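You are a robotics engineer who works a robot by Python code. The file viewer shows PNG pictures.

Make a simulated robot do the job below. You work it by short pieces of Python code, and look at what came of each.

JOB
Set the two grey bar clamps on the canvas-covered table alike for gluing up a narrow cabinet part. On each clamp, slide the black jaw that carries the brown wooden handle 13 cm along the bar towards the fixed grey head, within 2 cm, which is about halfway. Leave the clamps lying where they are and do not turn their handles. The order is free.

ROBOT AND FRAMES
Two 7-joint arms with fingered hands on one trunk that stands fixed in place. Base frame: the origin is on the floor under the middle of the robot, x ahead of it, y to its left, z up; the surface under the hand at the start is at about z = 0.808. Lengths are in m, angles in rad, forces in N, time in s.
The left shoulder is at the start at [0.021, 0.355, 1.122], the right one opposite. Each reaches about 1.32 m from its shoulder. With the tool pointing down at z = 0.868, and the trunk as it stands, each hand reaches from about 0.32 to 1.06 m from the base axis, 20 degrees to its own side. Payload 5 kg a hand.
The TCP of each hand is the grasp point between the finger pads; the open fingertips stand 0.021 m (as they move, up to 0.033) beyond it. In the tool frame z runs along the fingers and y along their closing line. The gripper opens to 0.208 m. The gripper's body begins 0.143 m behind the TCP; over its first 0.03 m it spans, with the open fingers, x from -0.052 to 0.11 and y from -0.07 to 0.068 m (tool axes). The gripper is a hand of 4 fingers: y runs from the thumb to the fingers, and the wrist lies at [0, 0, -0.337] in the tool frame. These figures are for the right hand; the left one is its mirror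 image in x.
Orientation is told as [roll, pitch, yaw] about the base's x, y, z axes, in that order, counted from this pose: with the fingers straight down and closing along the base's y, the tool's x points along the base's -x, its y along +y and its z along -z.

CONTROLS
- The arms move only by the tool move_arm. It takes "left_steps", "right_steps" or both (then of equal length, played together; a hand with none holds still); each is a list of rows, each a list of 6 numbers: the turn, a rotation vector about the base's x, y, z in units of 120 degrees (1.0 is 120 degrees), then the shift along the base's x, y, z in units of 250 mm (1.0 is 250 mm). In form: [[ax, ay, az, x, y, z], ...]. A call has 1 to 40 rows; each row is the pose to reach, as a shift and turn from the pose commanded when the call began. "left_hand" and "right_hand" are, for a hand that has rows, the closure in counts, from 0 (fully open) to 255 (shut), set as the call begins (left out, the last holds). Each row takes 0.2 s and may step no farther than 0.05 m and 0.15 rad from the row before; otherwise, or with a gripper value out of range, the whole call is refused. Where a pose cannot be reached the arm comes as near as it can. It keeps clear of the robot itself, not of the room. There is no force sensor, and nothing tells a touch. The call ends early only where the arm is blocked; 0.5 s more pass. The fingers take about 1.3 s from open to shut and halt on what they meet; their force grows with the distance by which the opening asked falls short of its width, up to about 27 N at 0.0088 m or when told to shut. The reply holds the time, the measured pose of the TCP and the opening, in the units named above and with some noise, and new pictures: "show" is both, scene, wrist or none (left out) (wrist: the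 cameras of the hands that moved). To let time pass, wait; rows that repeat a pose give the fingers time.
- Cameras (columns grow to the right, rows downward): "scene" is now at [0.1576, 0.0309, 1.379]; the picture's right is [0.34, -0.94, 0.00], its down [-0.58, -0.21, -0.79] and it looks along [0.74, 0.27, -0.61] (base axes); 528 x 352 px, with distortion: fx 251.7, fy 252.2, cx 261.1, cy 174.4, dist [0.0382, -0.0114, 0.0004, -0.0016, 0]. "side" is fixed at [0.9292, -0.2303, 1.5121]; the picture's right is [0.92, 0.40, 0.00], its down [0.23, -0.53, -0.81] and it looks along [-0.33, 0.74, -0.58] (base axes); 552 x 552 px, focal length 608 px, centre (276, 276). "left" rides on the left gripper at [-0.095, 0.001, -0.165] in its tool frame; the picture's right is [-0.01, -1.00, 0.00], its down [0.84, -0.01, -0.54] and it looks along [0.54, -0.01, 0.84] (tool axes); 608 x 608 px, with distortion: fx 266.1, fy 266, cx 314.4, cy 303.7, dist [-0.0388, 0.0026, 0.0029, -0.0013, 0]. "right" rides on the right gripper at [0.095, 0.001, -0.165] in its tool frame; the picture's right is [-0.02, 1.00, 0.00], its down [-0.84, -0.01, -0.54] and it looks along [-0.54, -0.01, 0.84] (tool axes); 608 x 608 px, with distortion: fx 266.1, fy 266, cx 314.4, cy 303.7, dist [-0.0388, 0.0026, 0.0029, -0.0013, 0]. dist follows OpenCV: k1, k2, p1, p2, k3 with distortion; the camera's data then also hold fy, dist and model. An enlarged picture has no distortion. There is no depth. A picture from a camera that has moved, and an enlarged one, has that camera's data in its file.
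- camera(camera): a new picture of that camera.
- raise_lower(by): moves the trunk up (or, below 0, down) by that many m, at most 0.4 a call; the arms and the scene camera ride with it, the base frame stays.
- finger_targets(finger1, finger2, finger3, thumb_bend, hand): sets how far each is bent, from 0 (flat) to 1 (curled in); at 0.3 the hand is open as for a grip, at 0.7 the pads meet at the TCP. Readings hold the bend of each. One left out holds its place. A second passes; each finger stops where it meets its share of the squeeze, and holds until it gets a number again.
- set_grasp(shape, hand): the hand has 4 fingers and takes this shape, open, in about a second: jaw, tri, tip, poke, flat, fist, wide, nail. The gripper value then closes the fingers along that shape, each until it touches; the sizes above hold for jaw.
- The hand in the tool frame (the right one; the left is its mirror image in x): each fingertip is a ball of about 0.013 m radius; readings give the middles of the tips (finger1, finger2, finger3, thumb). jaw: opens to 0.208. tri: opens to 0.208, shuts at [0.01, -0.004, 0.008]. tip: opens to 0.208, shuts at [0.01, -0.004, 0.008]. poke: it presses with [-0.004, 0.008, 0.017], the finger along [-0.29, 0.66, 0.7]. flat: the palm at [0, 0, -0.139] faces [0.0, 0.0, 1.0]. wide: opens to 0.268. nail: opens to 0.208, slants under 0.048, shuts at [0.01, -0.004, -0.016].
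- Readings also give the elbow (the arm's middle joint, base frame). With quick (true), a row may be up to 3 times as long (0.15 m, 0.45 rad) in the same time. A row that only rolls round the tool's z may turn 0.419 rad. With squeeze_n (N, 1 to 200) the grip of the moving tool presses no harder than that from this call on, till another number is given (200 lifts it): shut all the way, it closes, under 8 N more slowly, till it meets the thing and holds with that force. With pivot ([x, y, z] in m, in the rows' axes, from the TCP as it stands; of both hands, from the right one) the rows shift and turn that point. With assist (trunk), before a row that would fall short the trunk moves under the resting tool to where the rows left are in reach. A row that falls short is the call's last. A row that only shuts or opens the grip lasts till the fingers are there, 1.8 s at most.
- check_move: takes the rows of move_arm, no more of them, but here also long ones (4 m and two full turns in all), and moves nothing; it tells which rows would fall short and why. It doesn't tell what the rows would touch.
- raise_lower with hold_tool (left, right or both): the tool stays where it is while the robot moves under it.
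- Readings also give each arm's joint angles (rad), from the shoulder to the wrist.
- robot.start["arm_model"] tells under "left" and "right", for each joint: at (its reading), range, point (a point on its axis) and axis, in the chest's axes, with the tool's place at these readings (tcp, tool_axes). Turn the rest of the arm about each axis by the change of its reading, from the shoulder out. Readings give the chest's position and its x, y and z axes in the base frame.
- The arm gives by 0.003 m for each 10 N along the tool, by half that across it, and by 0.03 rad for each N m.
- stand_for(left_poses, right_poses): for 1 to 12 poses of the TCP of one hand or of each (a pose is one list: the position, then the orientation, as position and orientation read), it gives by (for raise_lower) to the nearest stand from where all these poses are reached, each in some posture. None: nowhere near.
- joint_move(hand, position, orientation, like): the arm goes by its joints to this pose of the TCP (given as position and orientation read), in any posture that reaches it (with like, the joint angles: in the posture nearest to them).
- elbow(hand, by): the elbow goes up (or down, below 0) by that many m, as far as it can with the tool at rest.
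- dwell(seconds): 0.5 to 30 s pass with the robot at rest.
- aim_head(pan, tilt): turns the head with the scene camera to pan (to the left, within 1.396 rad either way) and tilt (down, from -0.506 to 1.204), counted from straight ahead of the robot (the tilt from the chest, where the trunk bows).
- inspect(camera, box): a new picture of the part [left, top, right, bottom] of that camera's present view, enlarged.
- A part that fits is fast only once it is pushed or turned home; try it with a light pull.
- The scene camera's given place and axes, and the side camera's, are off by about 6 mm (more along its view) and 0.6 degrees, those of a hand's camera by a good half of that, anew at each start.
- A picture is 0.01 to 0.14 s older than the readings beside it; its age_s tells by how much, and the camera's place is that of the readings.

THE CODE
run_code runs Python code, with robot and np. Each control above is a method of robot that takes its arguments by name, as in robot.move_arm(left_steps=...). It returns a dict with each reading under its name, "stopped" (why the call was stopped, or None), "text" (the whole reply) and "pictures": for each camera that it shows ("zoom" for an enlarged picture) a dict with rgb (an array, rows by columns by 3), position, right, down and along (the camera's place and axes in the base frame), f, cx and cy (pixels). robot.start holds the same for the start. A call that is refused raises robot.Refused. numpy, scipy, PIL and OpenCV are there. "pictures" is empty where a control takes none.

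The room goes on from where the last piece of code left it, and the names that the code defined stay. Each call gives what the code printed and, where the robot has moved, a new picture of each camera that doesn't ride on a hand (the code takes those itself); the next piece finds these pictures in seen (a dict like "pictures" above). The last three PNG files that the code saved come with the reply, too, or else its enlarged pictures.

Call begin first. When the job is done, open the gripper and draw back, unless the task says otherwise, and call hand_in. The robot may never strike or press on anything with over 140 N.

Request:
begin()

```text
The code runs in /workdir/runs/start0.
clock: 0.0
left_position: [0.4718, 0.6283, 1.0743]
left_orientation: [0.0, -0.002, 0.487]
left_opening: 0.2076
left_shape: jaw
left_bend: [0.3, 0.3, 0.3, 0.3]
left_fingertips: [[-0.0295, 0.1173, 0.0083], [0.0298, 0.1169, 0.0078], [0.0301, -0.1174, 0.0075], [-0.0282, -0.117, 0.0077]]
left_joint angles: [0.075, 2.016, 0.241, 1.979, -1.038, 1.66, -0.611]
left_elbow: [0.043, 0.815, 1.3526]
right_position: [0.5715, -0.0013, 1.0413]
right_orientation: [0.0, 0.001, 0.486]
right_opening: 0.2081
right_shape: jaw
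right_bend: [0.3, 0.3, 0.3, 0.3]
right_fingertips: [[0.0289, 0.1163, 0.009], [-0.0292, 0.1156, 0.0084], [-0.0291, -0.1162, 0.0091], [0.0294, -0.1169, 0.0079]]
right_joint angles: [2.201, 0.258, -1.798, 1.702, -0.977, 1.461, 2.423]
right_elbow: [0.4327, -0.4501, 1.4067]
trunk travel left (down, up): [-0.5, 0.121]
chest position: [0.001, 0.0004, 1.1216]
chest axes: [[1.0, 0.0, -0.0048], [0.0, 1.0, 0.0], [0.0048, 0.0, 1.0]]
head pan, tilt: [0.347, 0.661]
at 0 s; pictures: scene, side
```

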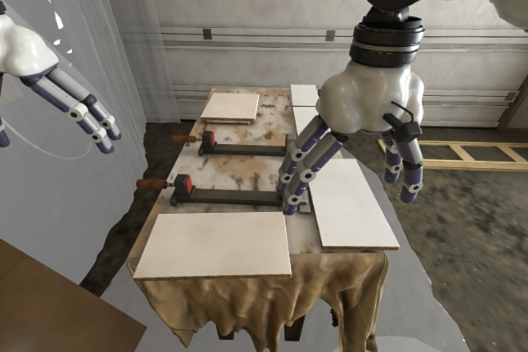

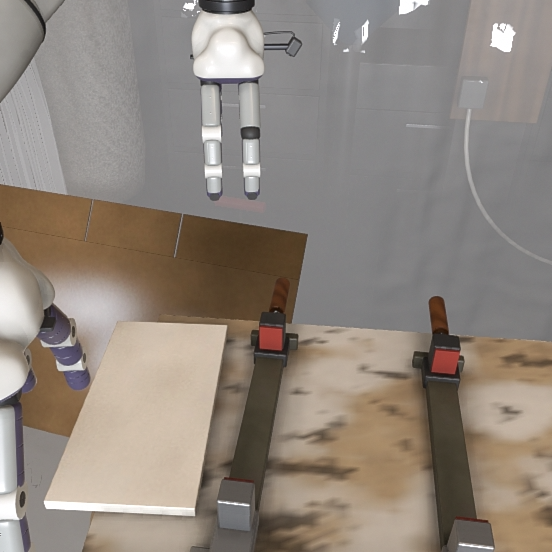

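```python
from PIL import Image
import cv2
print(robot.start.keys())
for k,v in robot.start['pictures'].items():
    print(k,{a:(b if a!='rgb' else b.shape) for a,b in v.items()})
def save(p,name,scale=1):
    im=Image.fromarray(p['rgb'].astype(np.uint8))
    if scale!=1: im=im.resize((int(im.width*scale),int(im.height*scale)),Image.LANCZOS)
    im.save(name)
z1=robot.inspect(camera='scene',box=[120,110,330,250])
z2=robot.inspect(camera='side',box=[200,260,340,400])
z3=robot.inspect(camera='side',box=[380,280,520,420])
save(z1['pictures']['zoom'],'a.png');save(z2['pictures']['zoom'],'b.png');save(z3['pictures']['zoom'],'c.png')
print(z1['text'])
```

```text
dict_keys(['stopped', 'text', 'clock', 'left_position', 'left_orientation', 'left_opening', 'left_shape', 'left_bend', 'left_fingertips', 'left_joint angles', 'left_elbow', 'right_position', 'right_orientation', 'right_opening', 'right_shape', 'right_bend', 'right_fingertips', 'right_joint angles', 'right_elbow', 'trunk travel left (down, up)', 'chest position', 'chest axes', 'head pan, tilt', 'pictures', 'arm_model'])
scene {'position': array([0.1576, 0.0309, 1.379 ]), 'right': array([ 0.3397, -0.9405,  0.    ]), 'down': array([-0.5783, -0.2089, -0.7887]), 'along': array([ 0.7418,  0.2679, -0.6148]), 'f': 251.7, 'cx': 261.1, 'cy': 174.4, 'fy': 252.2, 'dist': array([ 0.0382, -0.0114,  0.0004, -0.0016,  0.    ]), 'model': 'radial', 'age_s': 0.041, 'rgb': (352, 528, 3)}
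right {'position': array([ 0.4863, -0.0453,  1.2057]), 'right': array([-4.546e-01,  8.907e-01, -2.000e-04]), 'down': array([0.7508, 0.3833, 0.538 ]), 'along': array([ 0.4792,  0.2445, -0.843 ]), 'f': 266.1, 'cx': 314.4, 'cy': 303.7, 'fy': 266.0, 'dist': array([-0.0388,  0.0026,  0.0029, -0.0013,  0.    ]), 'model': 'radial', 'age_s': 0.04, 'rgb': (608, 608, 3)}
left {'position': array([0.555 , 0.673 , 1.2391]), 'right': array([ 0.4809, -0.8767,  0.001 ]), 'down': array([-0.7395, -0.4051,  0.5376]), 'along': array([-0.4711, -0.2593, -0.8431]), 'f': 266.1, 'cx': 314.4, 'cy': 303.7, 'fy': 266.0, 'dist': array([-0.0388,  0.0026,  0.0029, -0.0013,  0.    ]), 'model': 'radial', 'age_s': 0.041, 'rgb': (608, 608, 3)}
side {'position': array([ 0.9292, -0.2303,  1.5121]), 'right': array([0.9151, 0.4031, 0.    ]), 'down': array([ 0.2345, -0.5324, -0.8134]), 'along': array([-0.3279,  0.7443, -0.5818]), 'f': 608.0, 'cx': 276.0, 'cy': 276.0, 'age_s': 0.092, 'rgb': (552, 552, 3)}
2.54 times; it has an f, cx and cy of its own
at 0 s; pictures: a.png, b.png, c.png
```

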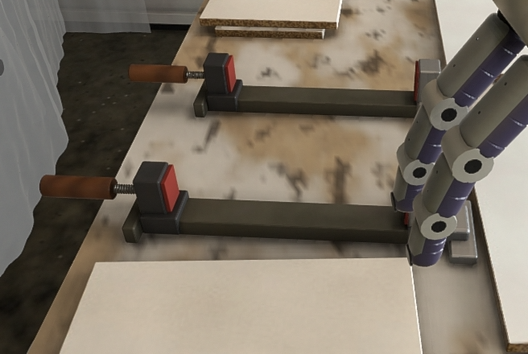

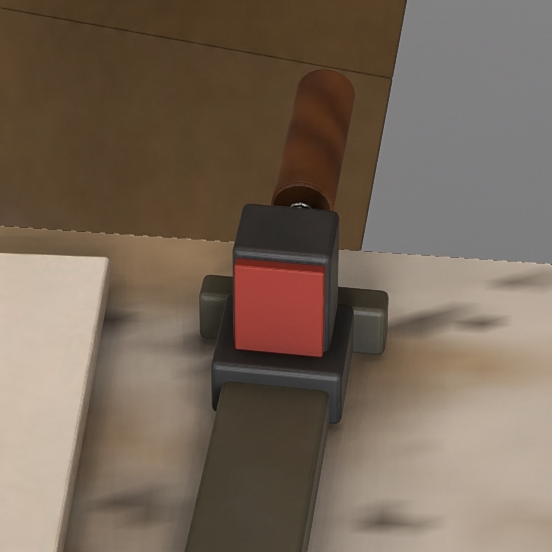

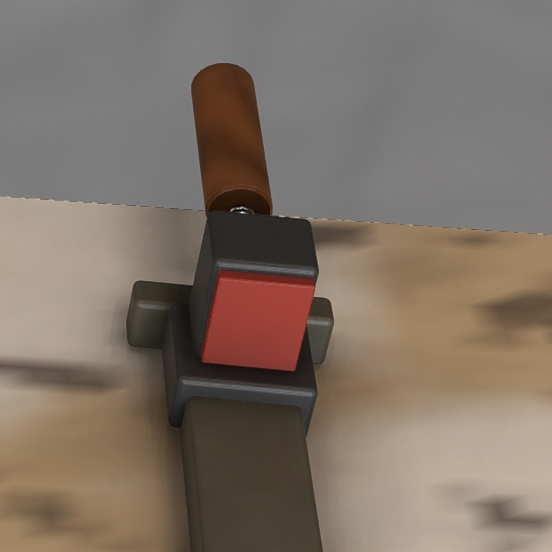

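```python
save(robot.start['pictures']['right'],'a.png',1.5);save(robot.start['pictures']['left'],'b.png',1.5)
z3=robot.inspect(camera='side',box=[160,272,552,552])
save(z3['pictures']['zoom'],'c.png',1.5)
print(robot.start['arm_model'])
```

```text
{'left': {'at': [0.07505, 2.01516, 0.24016, 1.9792, -1.03795, 1.65963, -0.61139], 'range': [[-1.15192, 2.96706], [-0.40143, 2.56563], [-2.56563, 2.56563], [0.03491, 2.51327], [-2.86234, 2.86234], [-2.00713, 2.00713], [-3.00197, 3.00197]], 'point': [[0.02, 0.2686, 0.0], [0.02, 0.3553, 0.0], [0.0151, 0.4933, 0.0655], [0.039, 0.8116, 0.2291], [0.1855, 0.7728, 0.262], [0.4692, 0.6281, 0.2918], [0.4694, 0.628, 0.2368]], 'axis': [[0.0, -1.0, 0.0], [0.9972, 0.0, 0.075], [0.0322, -0.9029, -0.4287], [0.303, 0.4176, -0.8566], [-0.8869, 0.4525, -0.0931], [0.4543, 0.8909, 0.002], [-0.0049, 0.0002, 1.0]], 'slides': [False, False, False, False, False, False, False], 'tcp': [0.4708, 0.628, -0.0453], 'tool_axes': [[-0.8833, -0.4687, -0.0042], [-0.4687, 0.8834, -0.0025], [0.0049, -0.0002, -1.0]]}, 'right': {'at': [2.20016, 0.25813, -1.79751, 1.70117, -0.97773, 1.46014, 2.42304], 'range': [[-1.15192, 2.96706], [-0.40143, 2.56563], [-2.56563, 2.56563], [0.03491, 2.51327], [-2.86234, 2.86234], [-2.00713, 2.00713], [-3.00197, 3.00197]], 'point': [[0.02, -0.2686, 0.0], [0.02, -0.3553, 0.0], [0.1395, -0.3944, 0.087], [0.4307, -0.4504, 0.2887], [0.4956, -0.3097, 0.2931], [0.5689, -0.0003, 0.2583], [0.5692, -0.0003, 0.2033]], 'axis': [[0.0, -1.0, 0.0], [0.5886, 0.0, -0.8084], [0.7816, -0.2553, 0.5691], [-0.5272, 0.2174, 0.8215], [0.229, 0.9673, -0.109], [-0.9732, 0.2299, -0.005], [0.0052, 0.0002, -1.0]], 'slides': [False, False, False, False, False, False, False], 'tcp': [0.5707, -0.0002, -0.0789], 'tool_axes': [[-0.8839, -0.4676, -0.0047], [-0.4676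, 0.884, -0.0023], [0.0052, 0.0002, -1.0]]}}
at 0 s; pictures: a.png, b.png, c.png
```

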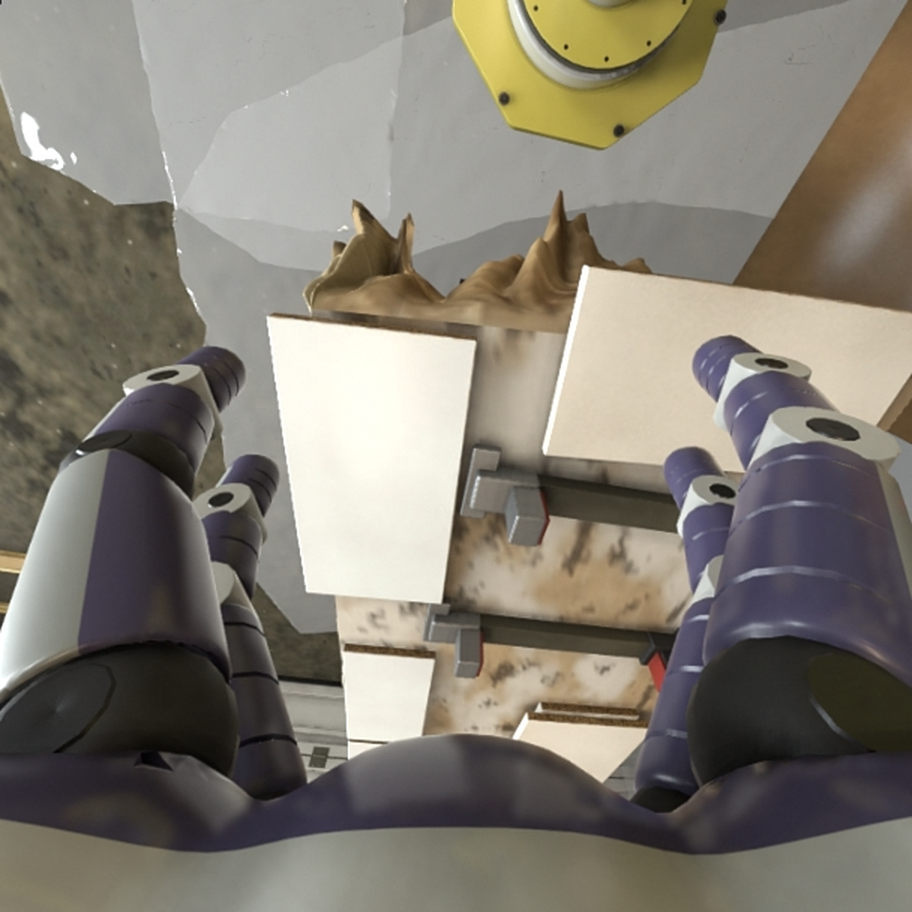

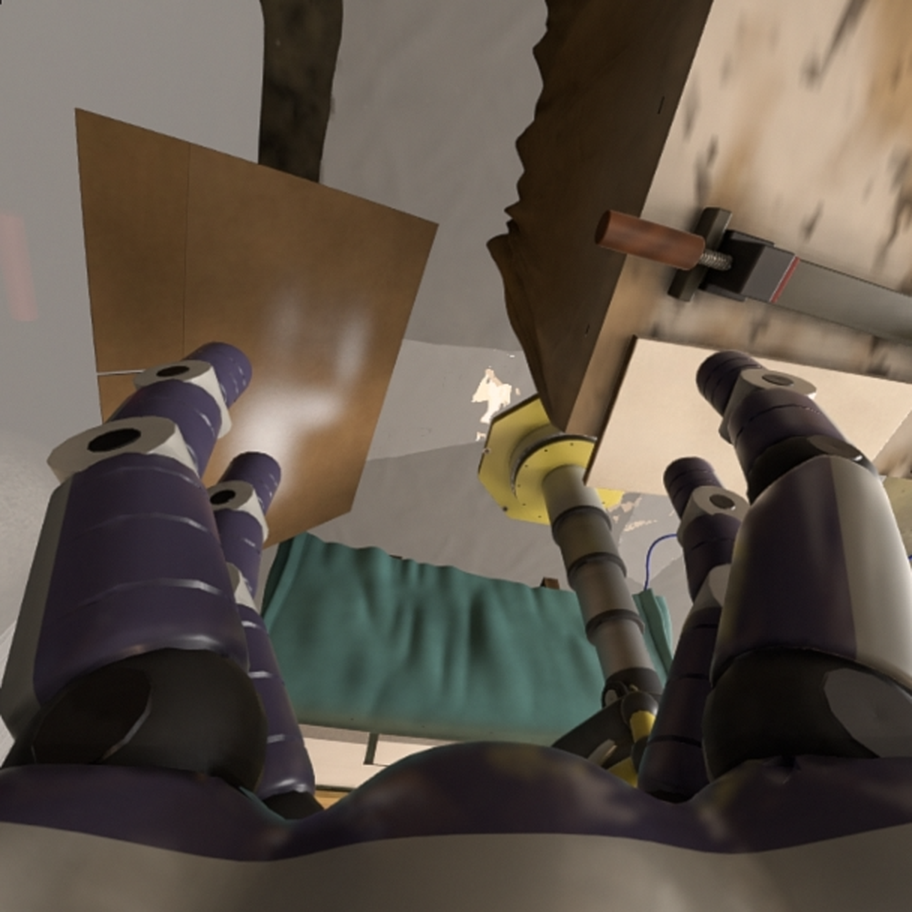

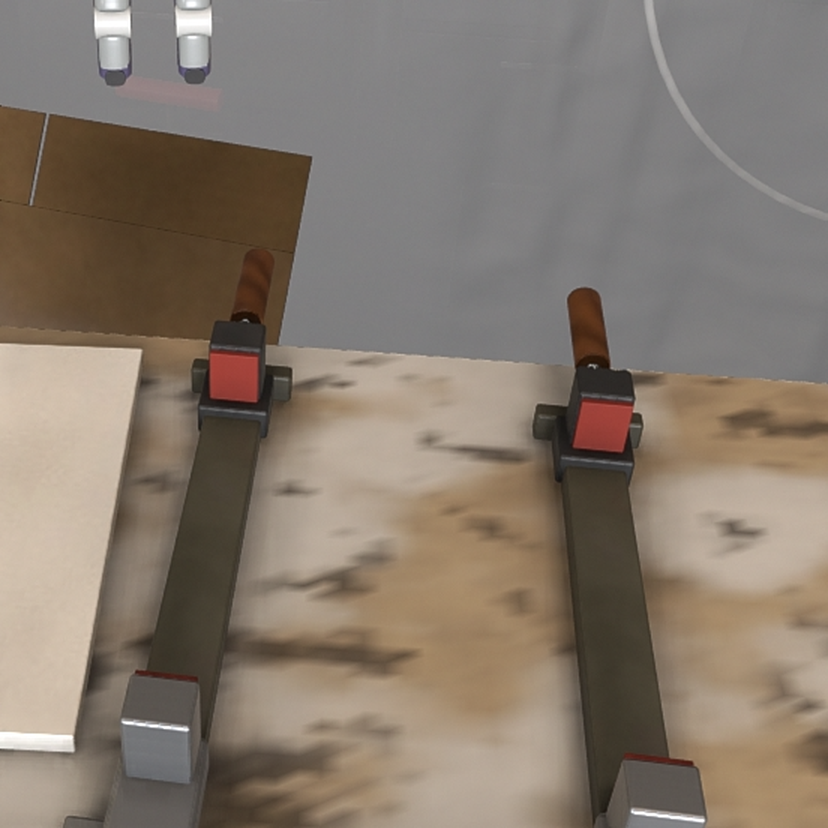

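```python
from scipy.spatial.transform import Rotation as Rot
def ray(p,u,v):
    K=np.array([[p['f'],0,p['cx']],[0,p.get('fy',p['f']),p['cy']],[0,0,1.]])
    d=p.get('dist',None)
    if d is None: d=np.zeros(5)
    xy=cv2.undistortPoints(np.array([[[u,v]]],float),K,np.array(d,float))[0,0]
    r=xy[0]*np.array(p['right'])+xy[1]*np.array(p['down'])+np.array(p['along'])
    return np.array(p['position'],float),r/np.linalg.norm(r)
def proj(p,X):
    X=np.atleast_2d(np.array(X,float))-p['position']
    c=np.stack([X@p['right'],X@p['down'],X@p['along']],1)
    K=np.array([[p['f'],0,p['cx']],[0,p.get('fy',p['f']),p['cy']],[0,0,1.]])
    d=p.get('dist',None)
    if d is None: d=np.zeros(5)
    return cv2.projectPoints(c,np.zeros(3),np.zeros(3),K,np.array(d,float))[0][:,0]
def onz(p,u,v,z):
    o,r=ray(p,u,v); return o+r*(z-o[2])/r[2]
def tri(*obs):
    A=np.zeros((3,3));b=np.zeros(3);rs=[]
    for p,u,v in obs:
        o,r=ray(p,u,v);M=np.eye(3)-np.outer(r,r);A+=M;b+=M@o;rs.append((o,M))
    X=np.linalg.solve(A,b)
    return X.round(4),[round(float(np.linalg.norm(M@(X-o))),4) for o,M in rs]
np.set_printoptions(precision=4,suppress=True)
S0=robot.start['pictures']
zs=z1['pictures']['zoom'];zd=z3['pictures']['zoom']; zn=z2['pictures']['zoom']
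print({a:b for a,b in zs.items() if a!='rgb'})
# near clamp: red pad top corners
print('near pad top near corner',tri((zs,162,181),(zn,235,263)))
print('near pad top far corner',tri((zs,171,164),(zn,324,267)))
print('near pad bot near',tri((zs,170,212),(zn,236,350)))
print('near handle end',tri((zs,42,186),(zn,327,85)))
print('far handle end',tri((zs,129,73),(zd,584/1.5,298/1.5)))
print('far pad top near',tri((zs,227,66),(zd,580/1.5,401/1.5)))
print('far pad top far',tri((zs,232,55),(zd,633/1.5,404/1.5)))
print('near head top',tri((S0['right'],525/1.5,528/1.5),(zd,162/1.5,698/1.5)))
print('far head top',tri((S0['right'],467/1.5,668/1.5),(zd,661/1.5,782/1.5),(zs,430,66)))
print('board corner',tri((S0['right'],545/1.5,452/1.5),(zd,74/1.5,735/1.5),(zs,411,259)))
print('board corner2',tri((S0['left'],637/1.5,337/1.5),(zd,141/1.5,349/1.5),(zs,95,263)))
```

```text
{'position': array([0.1576, 0.0309, 1.379 ]), 'right': array([ 0.3397, -0.9405,  0.    ]), 'down': array([-0.5783, -0.2089, -0.7887]), 'along': array([ 0.7418,  0.2679, -0.6148]), 'f': 638.8, 'cx': 353.3, 'cy': 163.0, 'age_s': 0.041}
near pad top near corner (array([0.6158, 0.4253, 0.9048]), [0.0079, 0.0079])
near pad top far corner (array([0.6488, 0.4358, 0.904 ]), [0.0064, 0.0064])
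near pad bot near (array([0.6155, 0.4247, 0.8579]), [0.007, 0.007])
near handle end (array([0.5868, 0.5827, 0.8765]), [0.0065, 0.0065])
far handle end (array([0.8495, 0.6423, 0.8761]), [0.0096, 0.0096])
far pad top near (array([0.8752, 0.4824, 0.9059]), [0.009, 0.009])
far pad top far (array([0.9097, 0.4935, 0.9053]), [0.0081, 0.0081])
near head top (array([0.7156, 0.1378, 0.9001]), [0.0047, 0.0047])
far head top (array([0.9744, 0.2006, 0.9065]), [0.007, 0.0024, 0.0093])
board corner (array([0.6578, 0.137 , 0.8387]), [0.0065, 0.0007, 0.0061])
board corner2 (array([0.5323, 0.4725, 0.8395]), [0.0045, 0.0067, 0.0066])
at 0 s; pictures: none, as the robot has not moved
```

```python
r=robot.set_grasp(shape='tip',hand='left'); print(r['text'])
r=robot.set_grasp(shape='tri',hand='right'); print(r['text'])
r=robot.move_arm(left_steps=[[0]*6]*3,right_steps=[[0]*6]*3,left_hand=200,right_hand=200,show='wrist'); print(r['text'])
save(r['pictures']['left'],'a.png');save(r['pictures']['right'],'b.png')
```

```text
clock: 0.9
left_position: [0.4719, 0.6283, 1.0743]
left_orientation: [0.0, -0.002, 0.487]
left_opening: 0.2076
left_shape: tip
left_bend: [0.3, 0.3, 0.3, 0.3]
left_fingertips: [[-0.0295, 0.1173, 0.0083], [0.0298, 0.1169, 0.0078], [0.0301, -0.1174, 0.0075], [-0.0282, -0.117, 0.0077]]
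left_joint angles: [0.075, 2.016, 0.241, 1.979, -1.038, 1.66, -0.611]
left_elbow: [0.043, 0.815, 1.3526]
right_position: [0.5716, -0.0013, 1.0413]
right_orientation: [0.0, 0.001, 0.486]
right_opening: 0.2081
right_shape: jaw
right_bend: [0.3, 0.3, 0.3, 0.3]
right_fingertips: [[0.0289, 0.1163, 0.009], [-0.0292, 0.1156, 0.0084], [-0.0291, -0.1162, 0.0091], [0.0294, -0.1169, 0.0079]]
right_joint angles: [2.201, 0.258, -1.798, 1.702, -0.977, 1.461, 2.423]
right_elbow: [0.4327, -0.4501, 1.4067]
trunk travel left (down, up): [-0.5, 0.121]
chest position: [0.001, 0.0004, 1.1216]
chest axes: [[1.0, 0.0, -0.0048], [0.0, 1.0, 0.0], [0.0048, 0.0, 1.0]]
head pan, tilt: [0.347, 0.661]
clock: 1.8
left_position: [0.4719, 0.6283, 1.0743]
left_orientation: [0.0, -0.002, 0.487]
left_opening: 0.2076
left_shape: tip
left_bend: [0.3, 0.3, 0.3, 0.3]
left_fingertips: [[-0.0295, 0.1173, 0.0083], [0.0298, 0.1169, 0.0078], [0.0301, -0.1174, 0.0075], [-0.0282, -0.117, 0.0077]]
left_joint angles: [0.075, 2.016, 0.241, 1.979, -1.038, 1.66, -0.611]
left_elbow: [0.043, 0.815, 1.3526]
right_position: [0.5716, -0.0013, 1.0413]
right_orientation: [0.0, 0.001, 0.486]
right_opening: 0.2081
right_shape: tri
right_bend: [0.3, 0.3, 0.3, 0.3]
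right_fingertips: [[0.0289, 0.1163, 0.009], [-0.0292, 0.1156, 0.0084], [-0.0291, -0.1162, 0.0091], [0.0294, -0.1169, 0.0079]]
right_joint angles: [2.201, 0.258, -1.798, 1.702, -0.977, 1.461, 2.423]
right_elbow: [0.4327, -0.4501, 1.4067]
trunk travel left (down, up): [-0.5, 0.121]
chest position: [0.001, 0.0004, 1.1216]
chest axes: [[1.0, 0.0, -0.0048], [0.0, 1.0, 0.0], [0.0048, 0.0, 1.0]]
head pan, tilt: [0.347, 0.661]
clock: 5.3
left_position: [0.4719, 0.6283, 1.0743]
left_orientation: [0.0, -0.002, 0.487]
left_opening: 0.0443
left_shape: tip
left_bend: [0.62, 0.62, 0.62, 0.62]
left_fingertips: [[-0.0292, 0.0341, 0.0085], [0.0293, 0.0343, 0.0078], [0.029, -0.0342, 0.0078], [-0.0291, -0.0352, 0.0092]]
left_joint angles: [0.075, 2.016, 0.241, 1.979, -1.038, 1.66, -0.611]
left_elbow: [0.043, 0.815, 1.3526]
right_position: [0.5716, -0.0013, 1.0413]
right_orientation: [0.0, 0.001, 0.486]
right_opening: 0.0457
right_shape: tri
right_bend: [0.61, 0.61, 0.61, 0.61]
right_fingertips: [[0.0286, 0.0348, 0.0079], [-0.0291, 0.035, 0.0081], [-0.0286, -0.0352, 0.0077], [0.0288, -0.0356, 0.0077]]
right_joint angles: [2.201, 0.258, -1.798, 1.702, -0.977, 1.461, 2.423]
right_elbow: [0.4327, -0.4501, 1.4067]
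left joints allow a turn about the tool's z of: [2.443, -4.014]
right joints allow a turn about the tool's z of: [1.222, -5.585]
trunk travel left (down, up): [-0.5, 0.121]
chest position: [0.001, 0.0004, 1.1216]
chest axes: [[1.0, 0.0, -0.0048], [0.0, 1.0, 0.0], [0.0048, 0.0, 1.0]]
head pan, tilt: [0.347, 0.661]
at 5 s; pictures: scene, side, a.png, b.png
```

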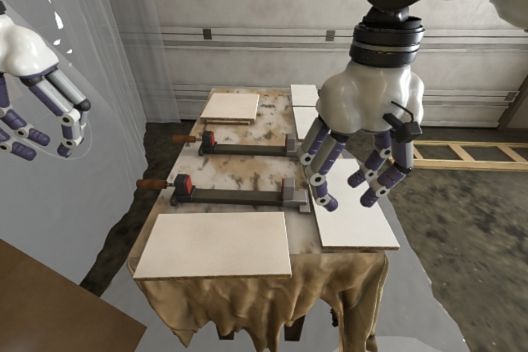

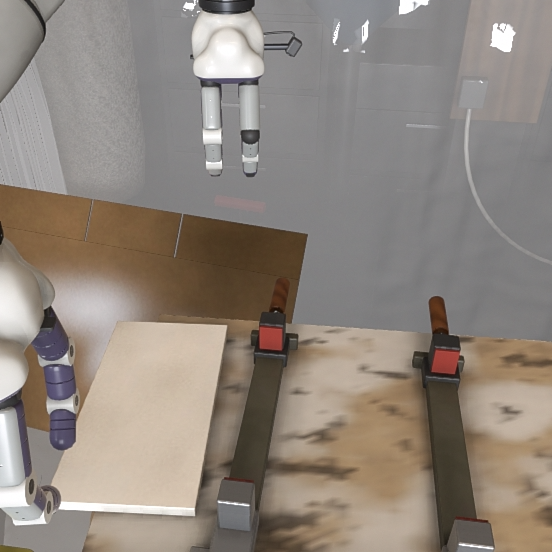

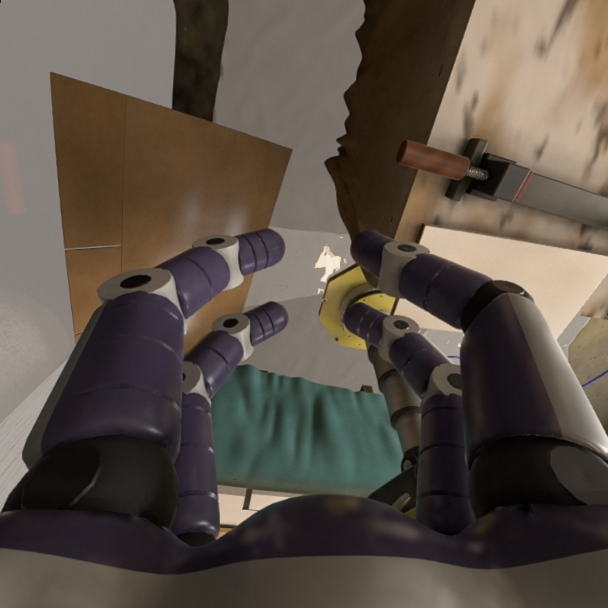

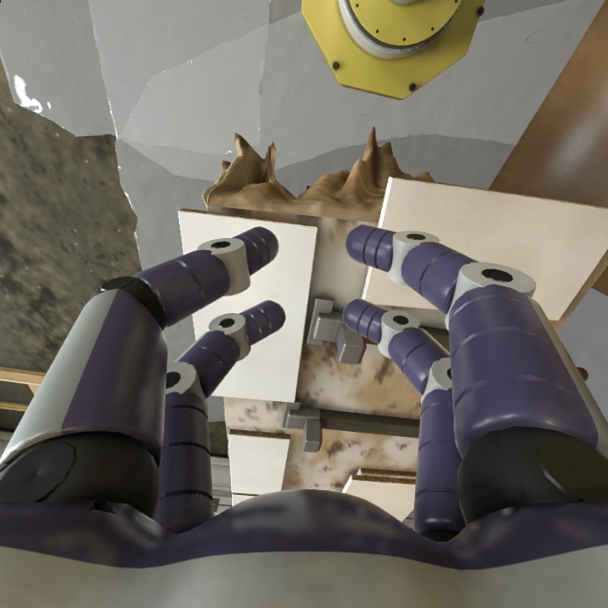

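```python
R0=np.diag([-1.,1,-1])
def Rm(o): return Rot.from_euler('xyz',o)
cmd={h:[np.array(r[h+'_position'],float),Rm(r[h+'_orientation'])] for h in('left','right')}
last=r
def rows(h,pos,ori,n):
    p0,Q0=cmd[h]
    Q=Q0 if ori is None else (ori if isinstance(ori,Rot) else Rm(ori))
    pos=p0 if pos is None else np.array(pos,float)
    rv=(Q*Q0.inv()).as_rotvec(); dp=pos-p0
    return [list(np.r_[rv*t/np.radians(120),dp*t/0.25]) for t in np.arange(1,n+1)/n],[pos,Q],np.linalg.norm(dp),np.linalg.norm(rv)
def status(r):
    for h in('left','right'):
        print(h,r[h+'_position'],r[h+'_orientation'],'open',r[h+'_opening'],'err',(np.array(r[h+'_position'])-cmd[h][0]).round(4),'q',r[h+'_joint angles'],'elbow',r[h+'_elbow'])
    print('stopped:',r['stopped'],'clock',r['clock'])
def go(left=None,right=None,step=0.03,astep=0.12,check=False,hold=0,quiet=False,**kw):
    global last
    T={h:t for h,t in(('left',left),('right',right)) if t is not None}
    n=1
    for h,(p,o) in T.items():
        _,_,d,a=rows(h,p,o,1); n=max(n,int(np.ceil(d/step)),int(np.ceil(a/astep)))
    args={};new={}
    for h,(p,o) in T.items():
        rw,new[h],_,_=rows(h,p,o,n); args[h+'_steps']=rw+[rw[-1]]*hold
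    if check:
        print(robot.check_move(**args)['text']);return
    r=robot.move_arm(**args,**kw); last=r
    cmd.update(new)
    if not quiet: status(r)
    if r['stopped']: print(r['text'])
    return r
def sync():
    for h in('left','right'): cmd[h]=[np.array(last[h+'_position'],float),Rm(last[h+'_orientation'])]
robot.set_grasp(shape='jaw',hand='left');robot.set_grasp(shape='jaw',hand='right')
YL=0.28+np.pi/2; YR=0.28-np.pi/2
go(left=([0.63,0.46,1.03],[0,0,YL]),right=([0.72,0.10,1.03],[0,0,YR]),check=True)
```

```text
right hand would fall short: row 11, 12, 13, 14, 15 (row 11: the arm would meet the robot's body; short by 0.01 m and 0.105 rad; another posture of the arm reaches the last pose; with assist the robot looks for a place from which the rows are in reach)
left fingertips at the last pose, as now bent (base frame): [[0.509, 0.455, 1.022], [0.526, 0.399, 1.022], [0.75, 0.464, 1.022], [0.734, 0.52, 1.021]]
right fingertips at the last pose, as now bent (base frame): [[0.823, 0.161, 1.02], [0.839, 0.105, 1.02], [0.616, 0.041, 1.02], [0.599, 0.097, 1.021]]
at 8 s; pictures: scene, side
```

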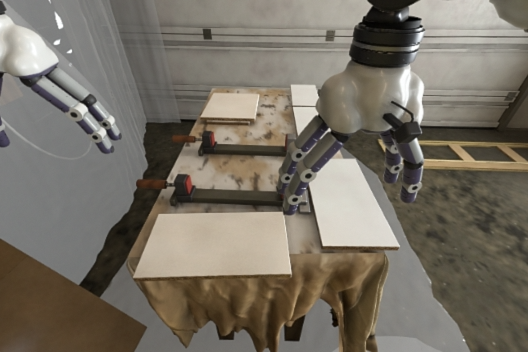

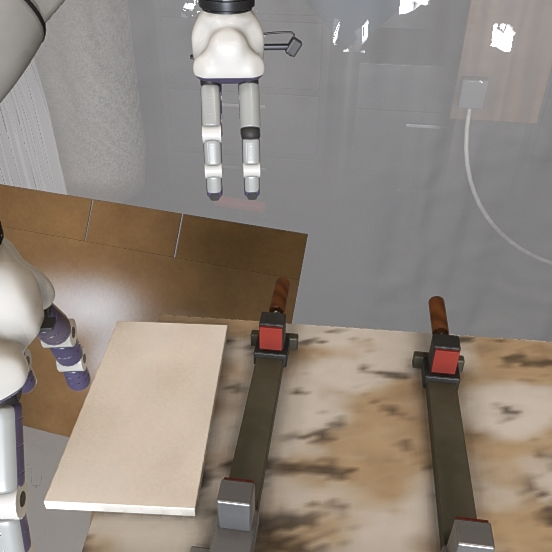

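```python
go(right=([0.72,0.10,1.03],[0,0,YR]),check=True)
print()
go(left=([0.63,0.46,1.03],[0,0,YL]),check=True)
print()
go(right=([0.72,0.10,1.03],[0,0,0.28]),check=True)
print()
go(right=([0.72,0.10,0.9],[0,0,YR]),check=True)
print()
go(right=([0.97,0.2,0.87],[0,0,YR]),check=True)
print()
go(right=([0.97,0.2,0.87],[0,0,0.28]),check=True)
print()
go(left=([0.89,0.5,0.87],[0,0,YL]),check=True)
```

```text
right hand would fall short: row 11, 12, 13, 14, 15 (row 11: the arm would meet the robot's body; short by 0.01 m and 0.105 rad; another posture of the arm reaches the last pose; with assist the robot looks for a place from which the rows are in reach)
right fingertips at the last pose, as now bent (base frame): [[0.823, 0.161, 1.02], [0.839, 0.105, 1.02], [0.616, 0.041, 1.02], [0.599, 0.097, 1.021]]

every row is in reach
left fingertips at the last pose, as now bent (base frame): [[0.509, 0.455, 1.022], [0.526, 0.399, 1.022], [0.75, 0.464, 1.022], [0.734, 0.52, 1.021]]

every row is in reach
right fingertips at the last pose, as now bent (base frame): [[0.66, 0.205, 1.02], [0.716, 0.221, 1.02], [0.78, -0.002, 1.02], [0.724, -0.019, 1.021]]

right hand would fall short: row 10, 11, 12, 13, 14, 15 (row 10: the arm would meet the robot's body; short by 0.005 m and 0.035 rad; another posture of the arm reaches the last pose; with assist the robot looks for a place from which the rows are in reach)
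right fingertips at the last pose, as now bent (base frame): [[0.823, 0.161, 0.89], [0.839, 0.105, 0.89], [0.616, 0.041, 0.89], [0.599, 0.097, 0.891]]

right hand would fall short: row 11, 12, 13, 14, 15, 16 (row 11: the arm would meet the robot's body; short by 0.028 m and 0.105 rad; no clear posture reaches the last pose from here; with assist the robot looks for a place from which the rows are in reach)
right fingertips at the last pose, as now bent (base frame): [[1.073, 0.261, 0.86], [1.089, 0.205, 0.86], [0.866, 0.141, 0.86], [0.849, 0.197, 0.861]]

right hand would fall short: row 11, 12, 13, 14, 15, 16 (row 11: the arm would meet the robot's body; short by 0.014 m and 0.0 rad; no clear posture reaches the last pose from here; with assist the robot looks for a place from which the rows are in reach)
right fingertips at the last pose, as now bent (base frame): [[0.91, 0.305, 0.86], [0.966, 0.321, 0.86], [1.03, 0.098, 0.86], [0.974, 0.081, 0.861]]

every row is in reach
left fingertips at the last pose, as now bent (base frame): [[0.769, 0.495, 0.862], [0.786, 0.439, 0.862], [1.01, 0.504, 0.862], [0.994, 0.56, 0.861]]
at 8 s; pictures: scene, side
```

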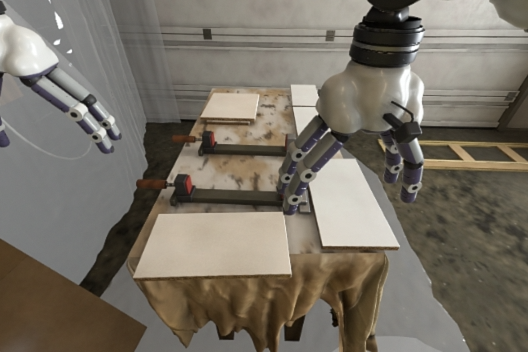

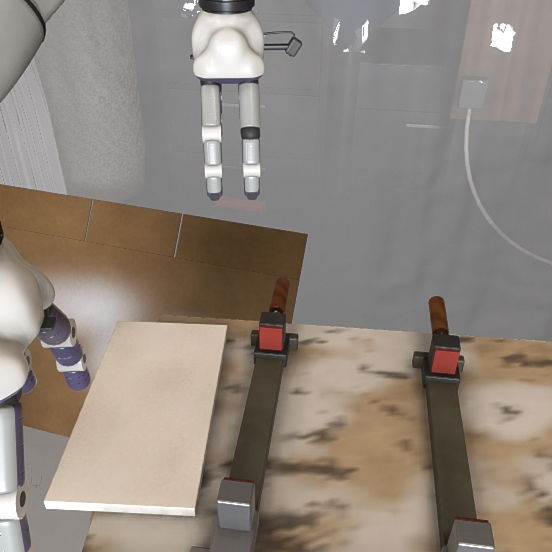

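```python
r=go(left=([0.63,0.46,1.03],[0,0,YL]),hold=2)
L1=robot.camera(camera='left')['pictures']['left']; save(L1,'a.png',1.5)
print({a:b for a,b in L1.items() if a!='rgb'})
```

```text
left [0.6279, 0.4589, 1.0299] [0.001, 0.003, 1.851] open 0.2077 err [-0.0021 -0.0011 -0.0001] q [-0.476, 2.377, 0.562, 1.812, -0.897, 1.349, 0.866] elbow [0.2263, 0.6929, 1.4471]
right [0.5716, -0.0014, 1.0412] [0.0, 0.001, 0.486] open 0.2072 err [ 0.     -0.0001 -0.0001] q [2.199, 0.258, -1.798, 1.702, -0.977, 1.461, 2.423] elbow [0.4327, -0.4501, 1.4067]
stopped: None clock 10.8
{'position': array([0.6005, 0.5509, 1.1947]), 'right': array([ 0.9564,  0.2919, -0.0005]), 'down': array([ 0.2454, -0.8033,  0.5426]), 'along': array([ 0.158 , -0.5191, -0.84  ]), 'f': 266.1, 'cx': 314.4, 'cy': 303.7, 'fy': 266.0, 'dist': array([-0.0388,  0.0026,  0.0029, -0.0013,  0.    ]), 'model': 'radial', 'age_s': 0.05}
at 11 s; pictures: scene, side, a.png
```

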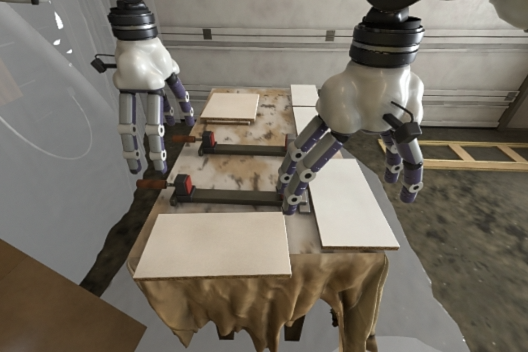

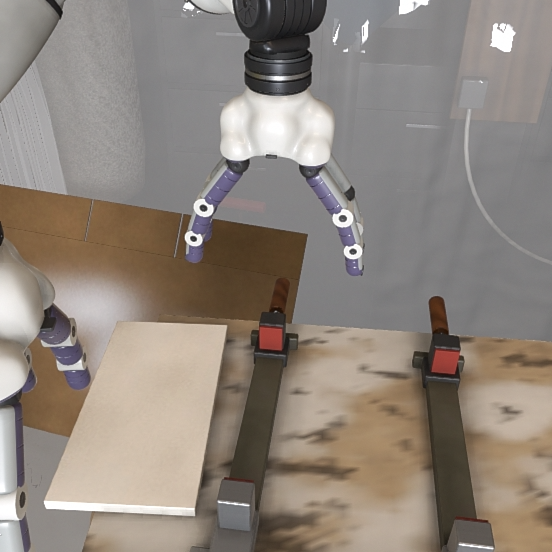

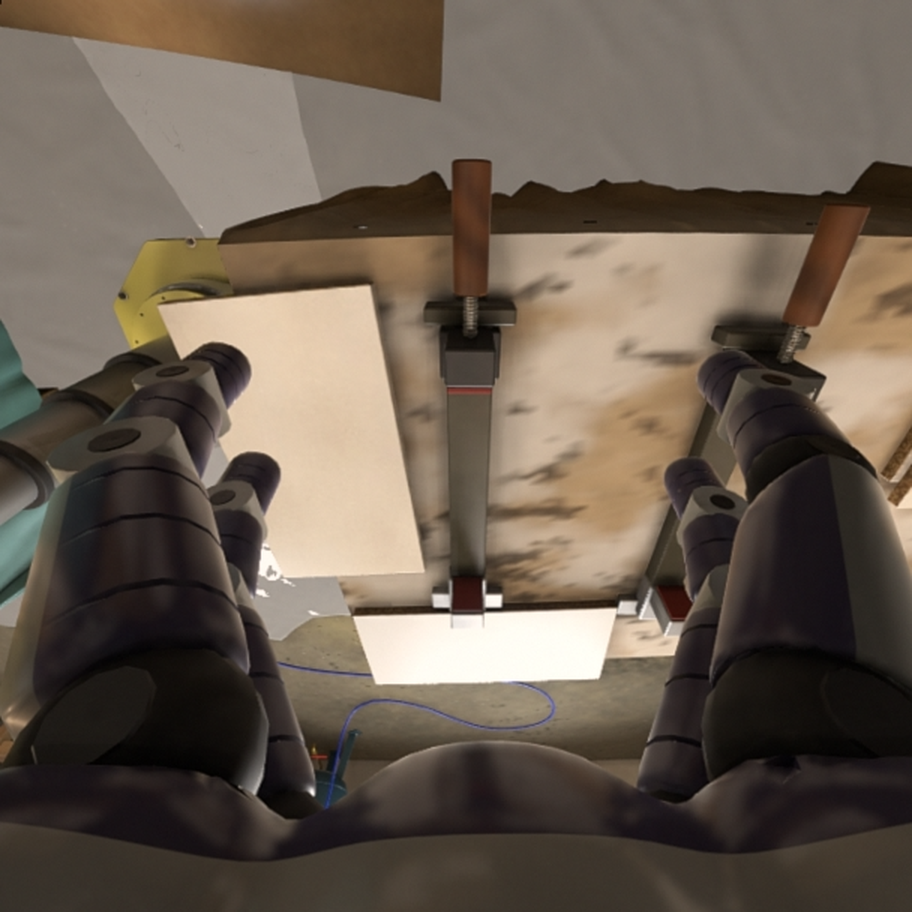

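```python
def zoom(cam,box,name=None,scale=1):
    p=robot.inspect(camera=cam,box=[int(b) for b in box])['pictures']['zoom']
    if name: save(p,name,scale)
    return p
def zoomat(cam,X,half,name=None,scale=1):
    p=robot.camera(camera=cam)['pictures'][cam]
    u,v=proj(p,X)[0]; H,W=p['rgb'].shape[:2]
    u=np.clip(u,half,W-half);v=np.clip(v,half,H-half)
    return zoom(cam,[u-half,v-half,u+half,v+half],name,scale)
A1=zoom('left',[254,165,374,285],'a.png',1.5)
A2=zoom('left',[254,340,374,460],'b.png',1.5)
r=go(left=([0.76,0.48,1.03],[0,0,YL]),hold=2)
L2=robot.camera(camera='left')['pictures']['left']; save(L2,'c.png',1.5)
```

```text
left [0.7598, 0.4796, 1.0295] [0.001, 0.003, 1.851] open 0.2077 err [-0.0002 -0.0004 -0.0005] q [-0.75, 2.461, 0.735, 1.433, -0.934, 1.447, 0.728] elbow [0.322, 0.6597, 1.4027]
right [0.5718, -0.0013, 1.0411] [0.0, 0.001, 0.486] open 0.2072 err [ 0.0002  0.     -0.0002] q [2.201, 0.258, -1.798, 1.702, -0.977, 1.461, 2.423] elbow [0.4327, -0.4501, 1.4067]
stopped: None clock 12.5
at 12 s; pictures: scene, side, a.png, b.png, c.png
```

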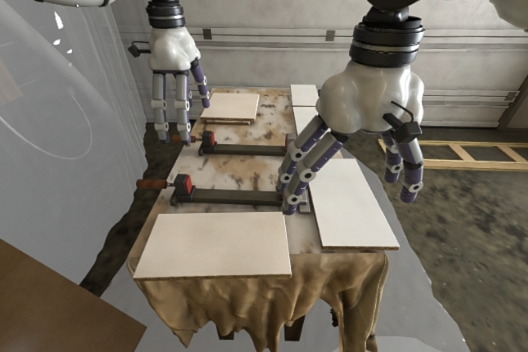

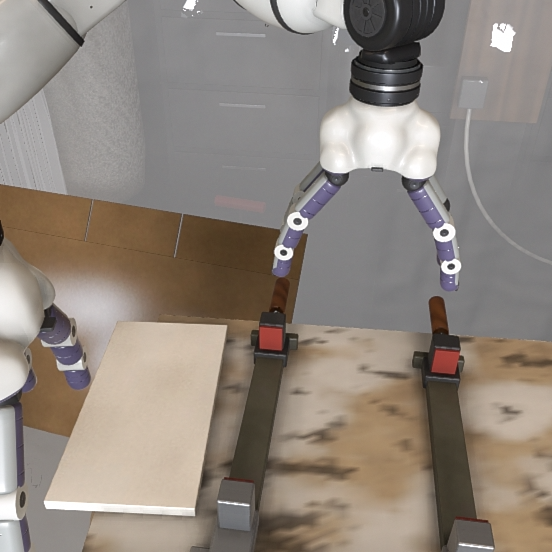

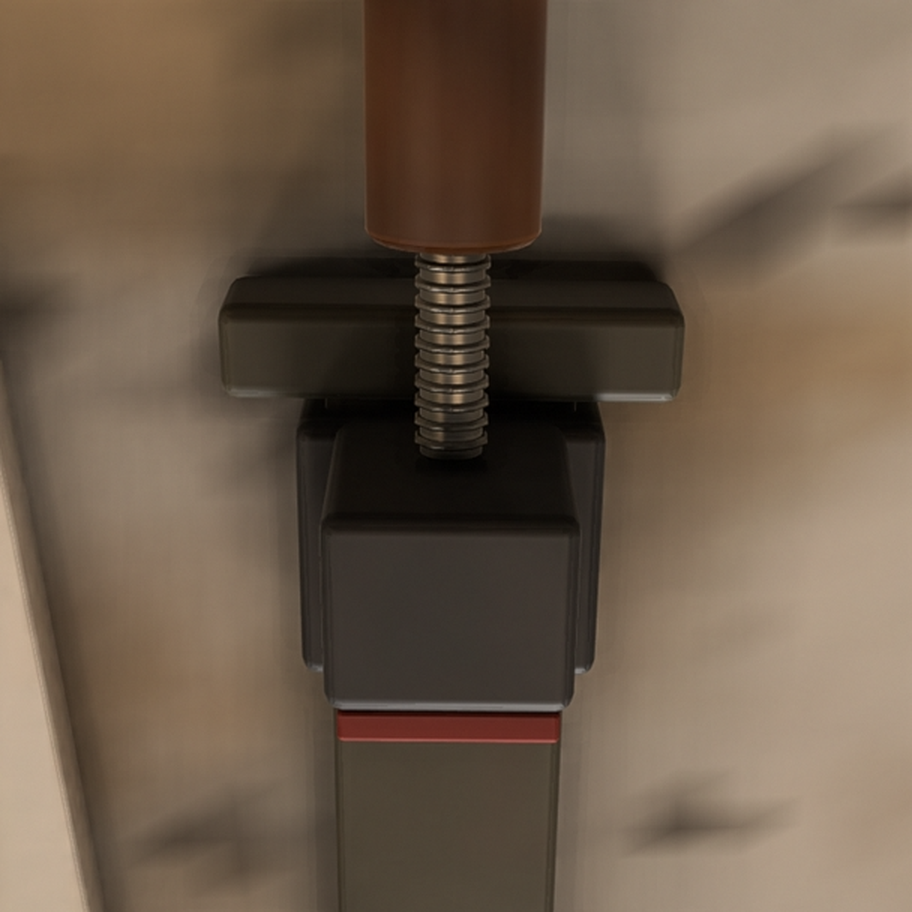

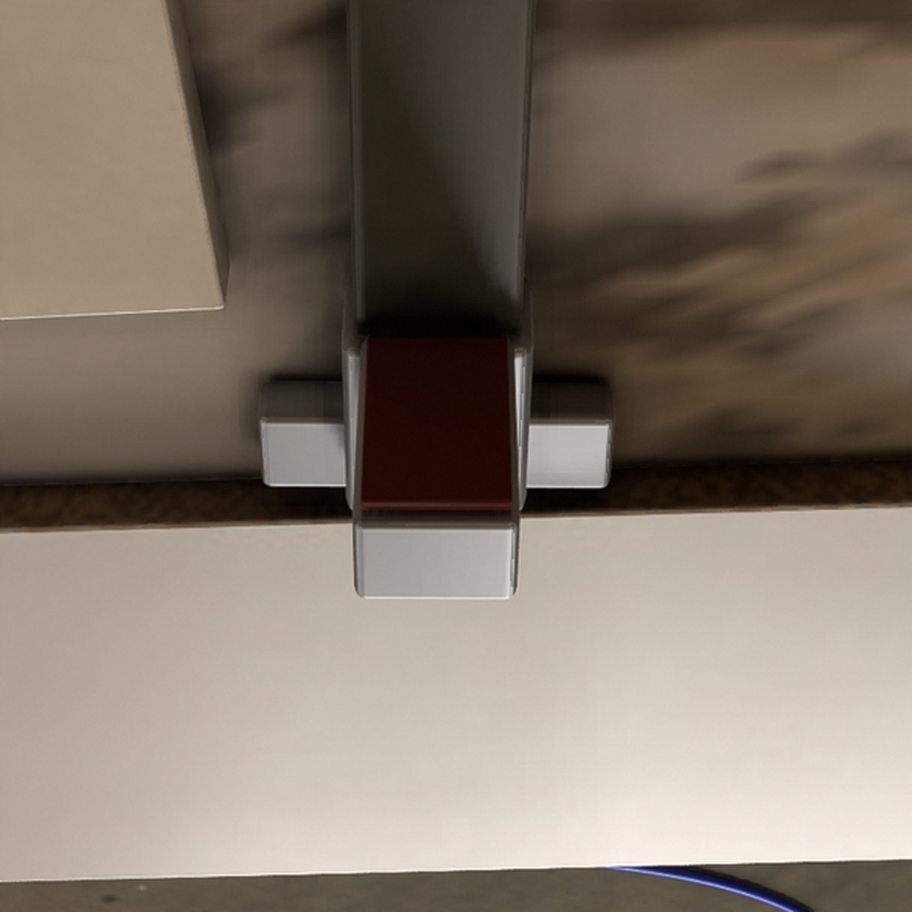

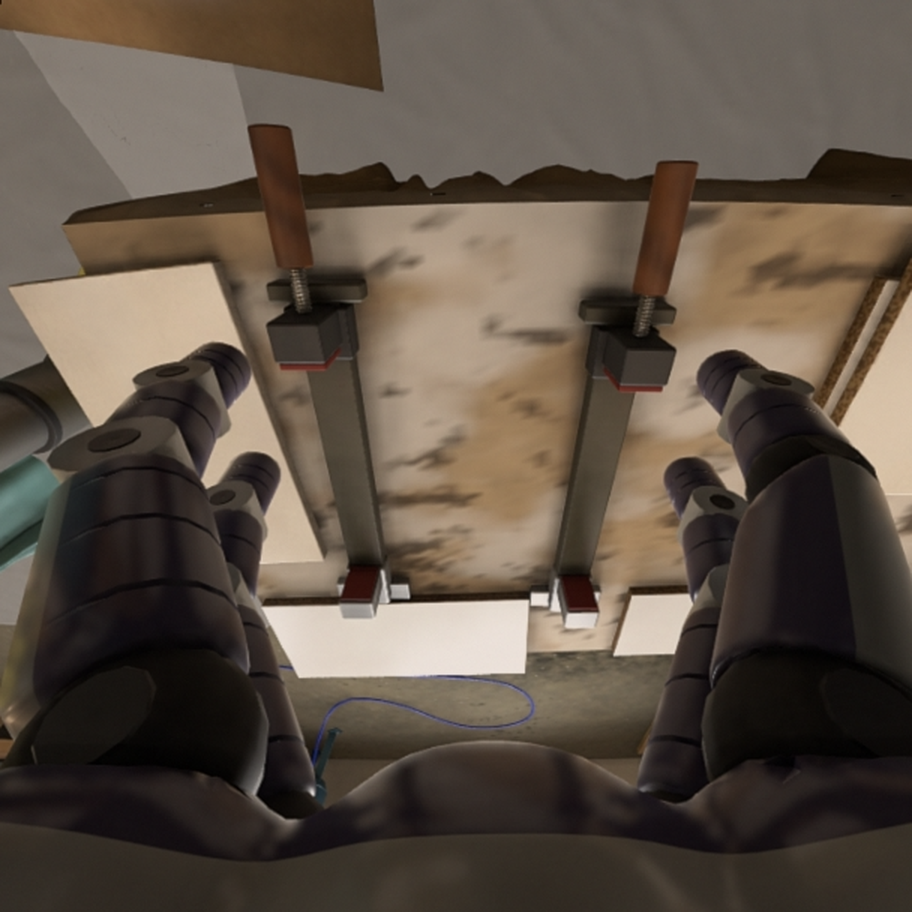

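```python
B1=zoom('left',[150,155,270,275],'a.png',1.5)
B2=zoom('left',[190,335,310,455],'b.png',1.5)
B3=zoom('left',[360,165,480,285],'c.png',1.5)
B4=zoom('left',[320,340,440,460],None)
```

```text
at 12 s; pictures: a.png, b.png, c.png
```

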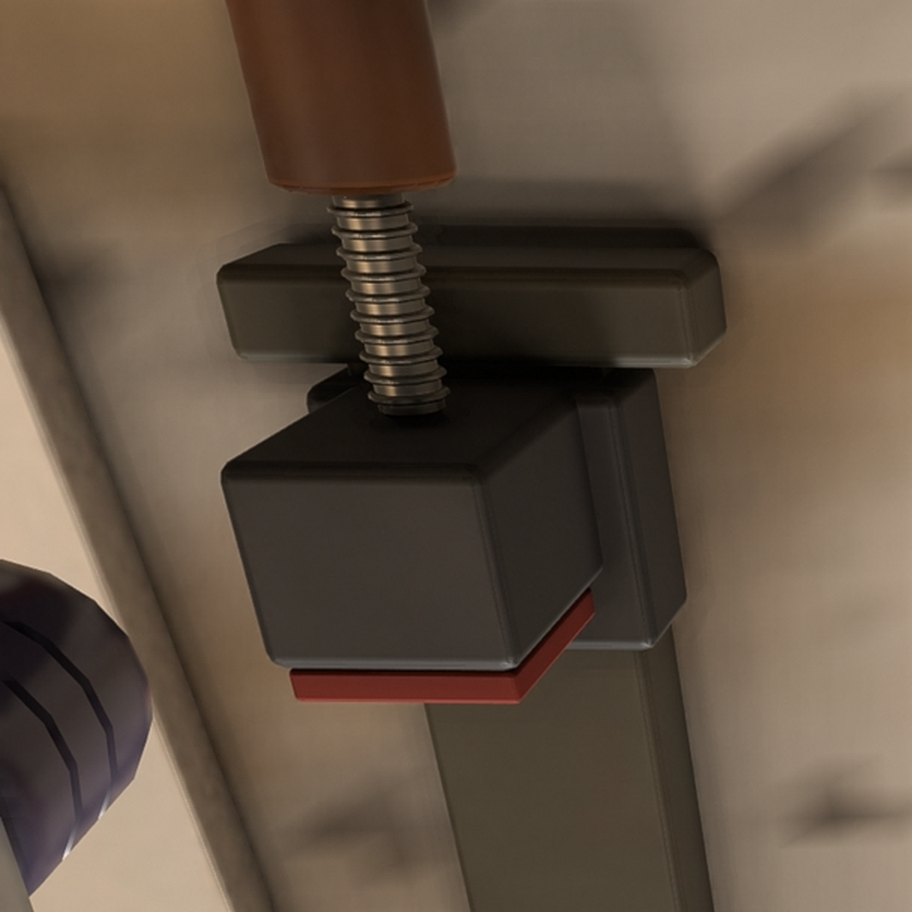

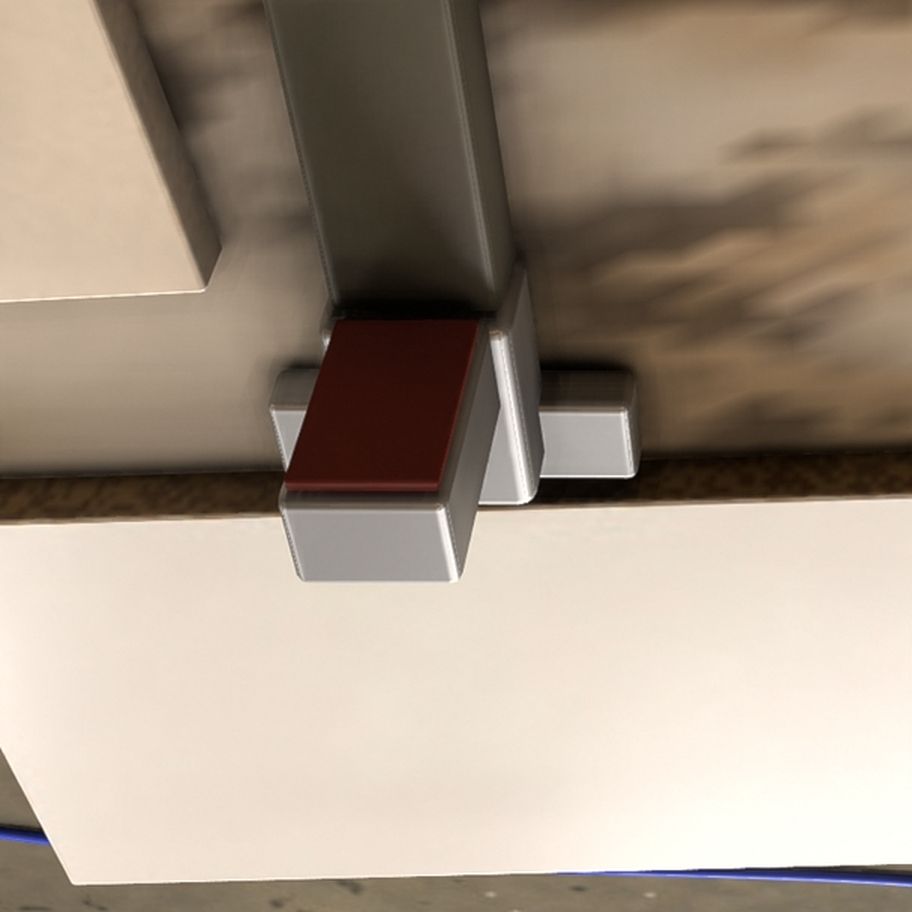

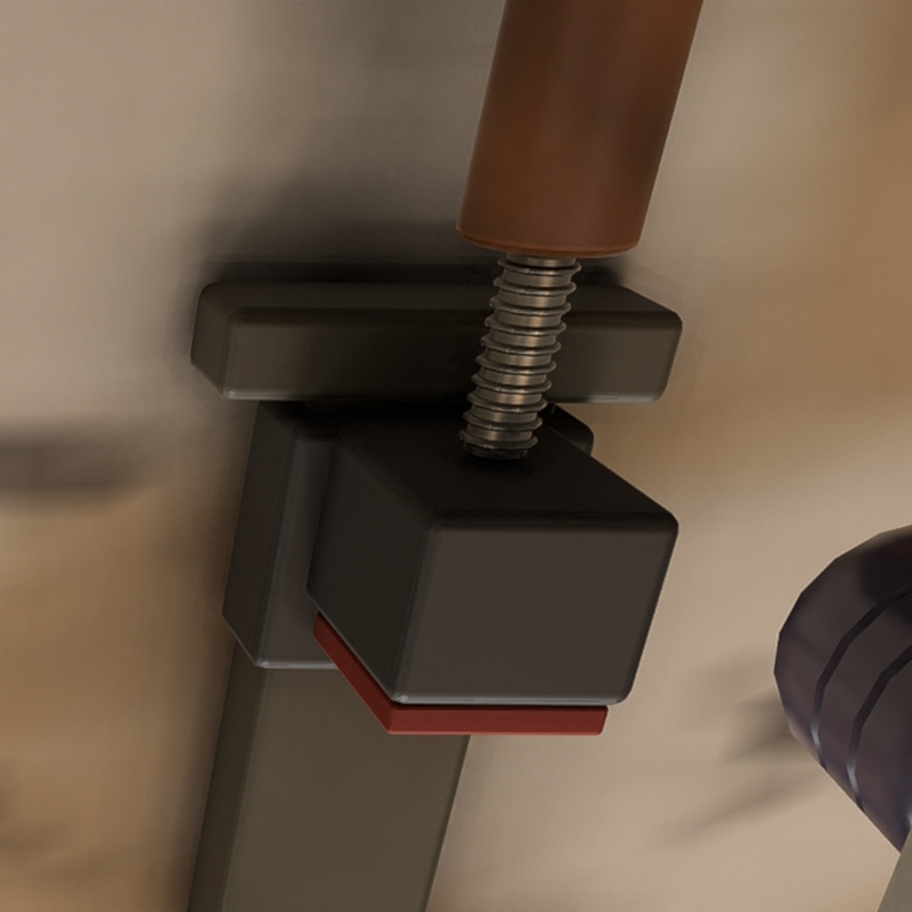

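```python
r=go(left=([0.89,0.52,1.03],[0,0,YL]),hold=2)
save(B4,'a.png',1.5)
C1=zoom('left',[254,165,374,285],'b.png',1.5)
C2=zoom('left',[254,340,374,460],'c.png',1.5)
L3=robot.camera(camera='left')['pictures']['left']
```

```text
left [0.8882, 0.5182, 1.0315] [0.001, 0.003, 1.85] open 0.2077 err [-0.0018 -0.0018  0.0015] q [-1.133, 2.56, 1.19, 0.888, -1.206, 1.695, 0.541] elbow [0.4316, 0.6073, 1.2974]
right [0.5714, -0.0012, 1.0416] [0.0, -0.001, 0.486] open 0.2072 err [-0.0002  0.0001  0.0003] q [2.201, 0.258, -1.798, 1.702, -0.977, 1.461, 2.423] elbow [0.4327, -0.4501, 1.4067]
stopped: None clock 14.1
at 14 s; pictures: scene, side, a.png, b.png, c.png
```

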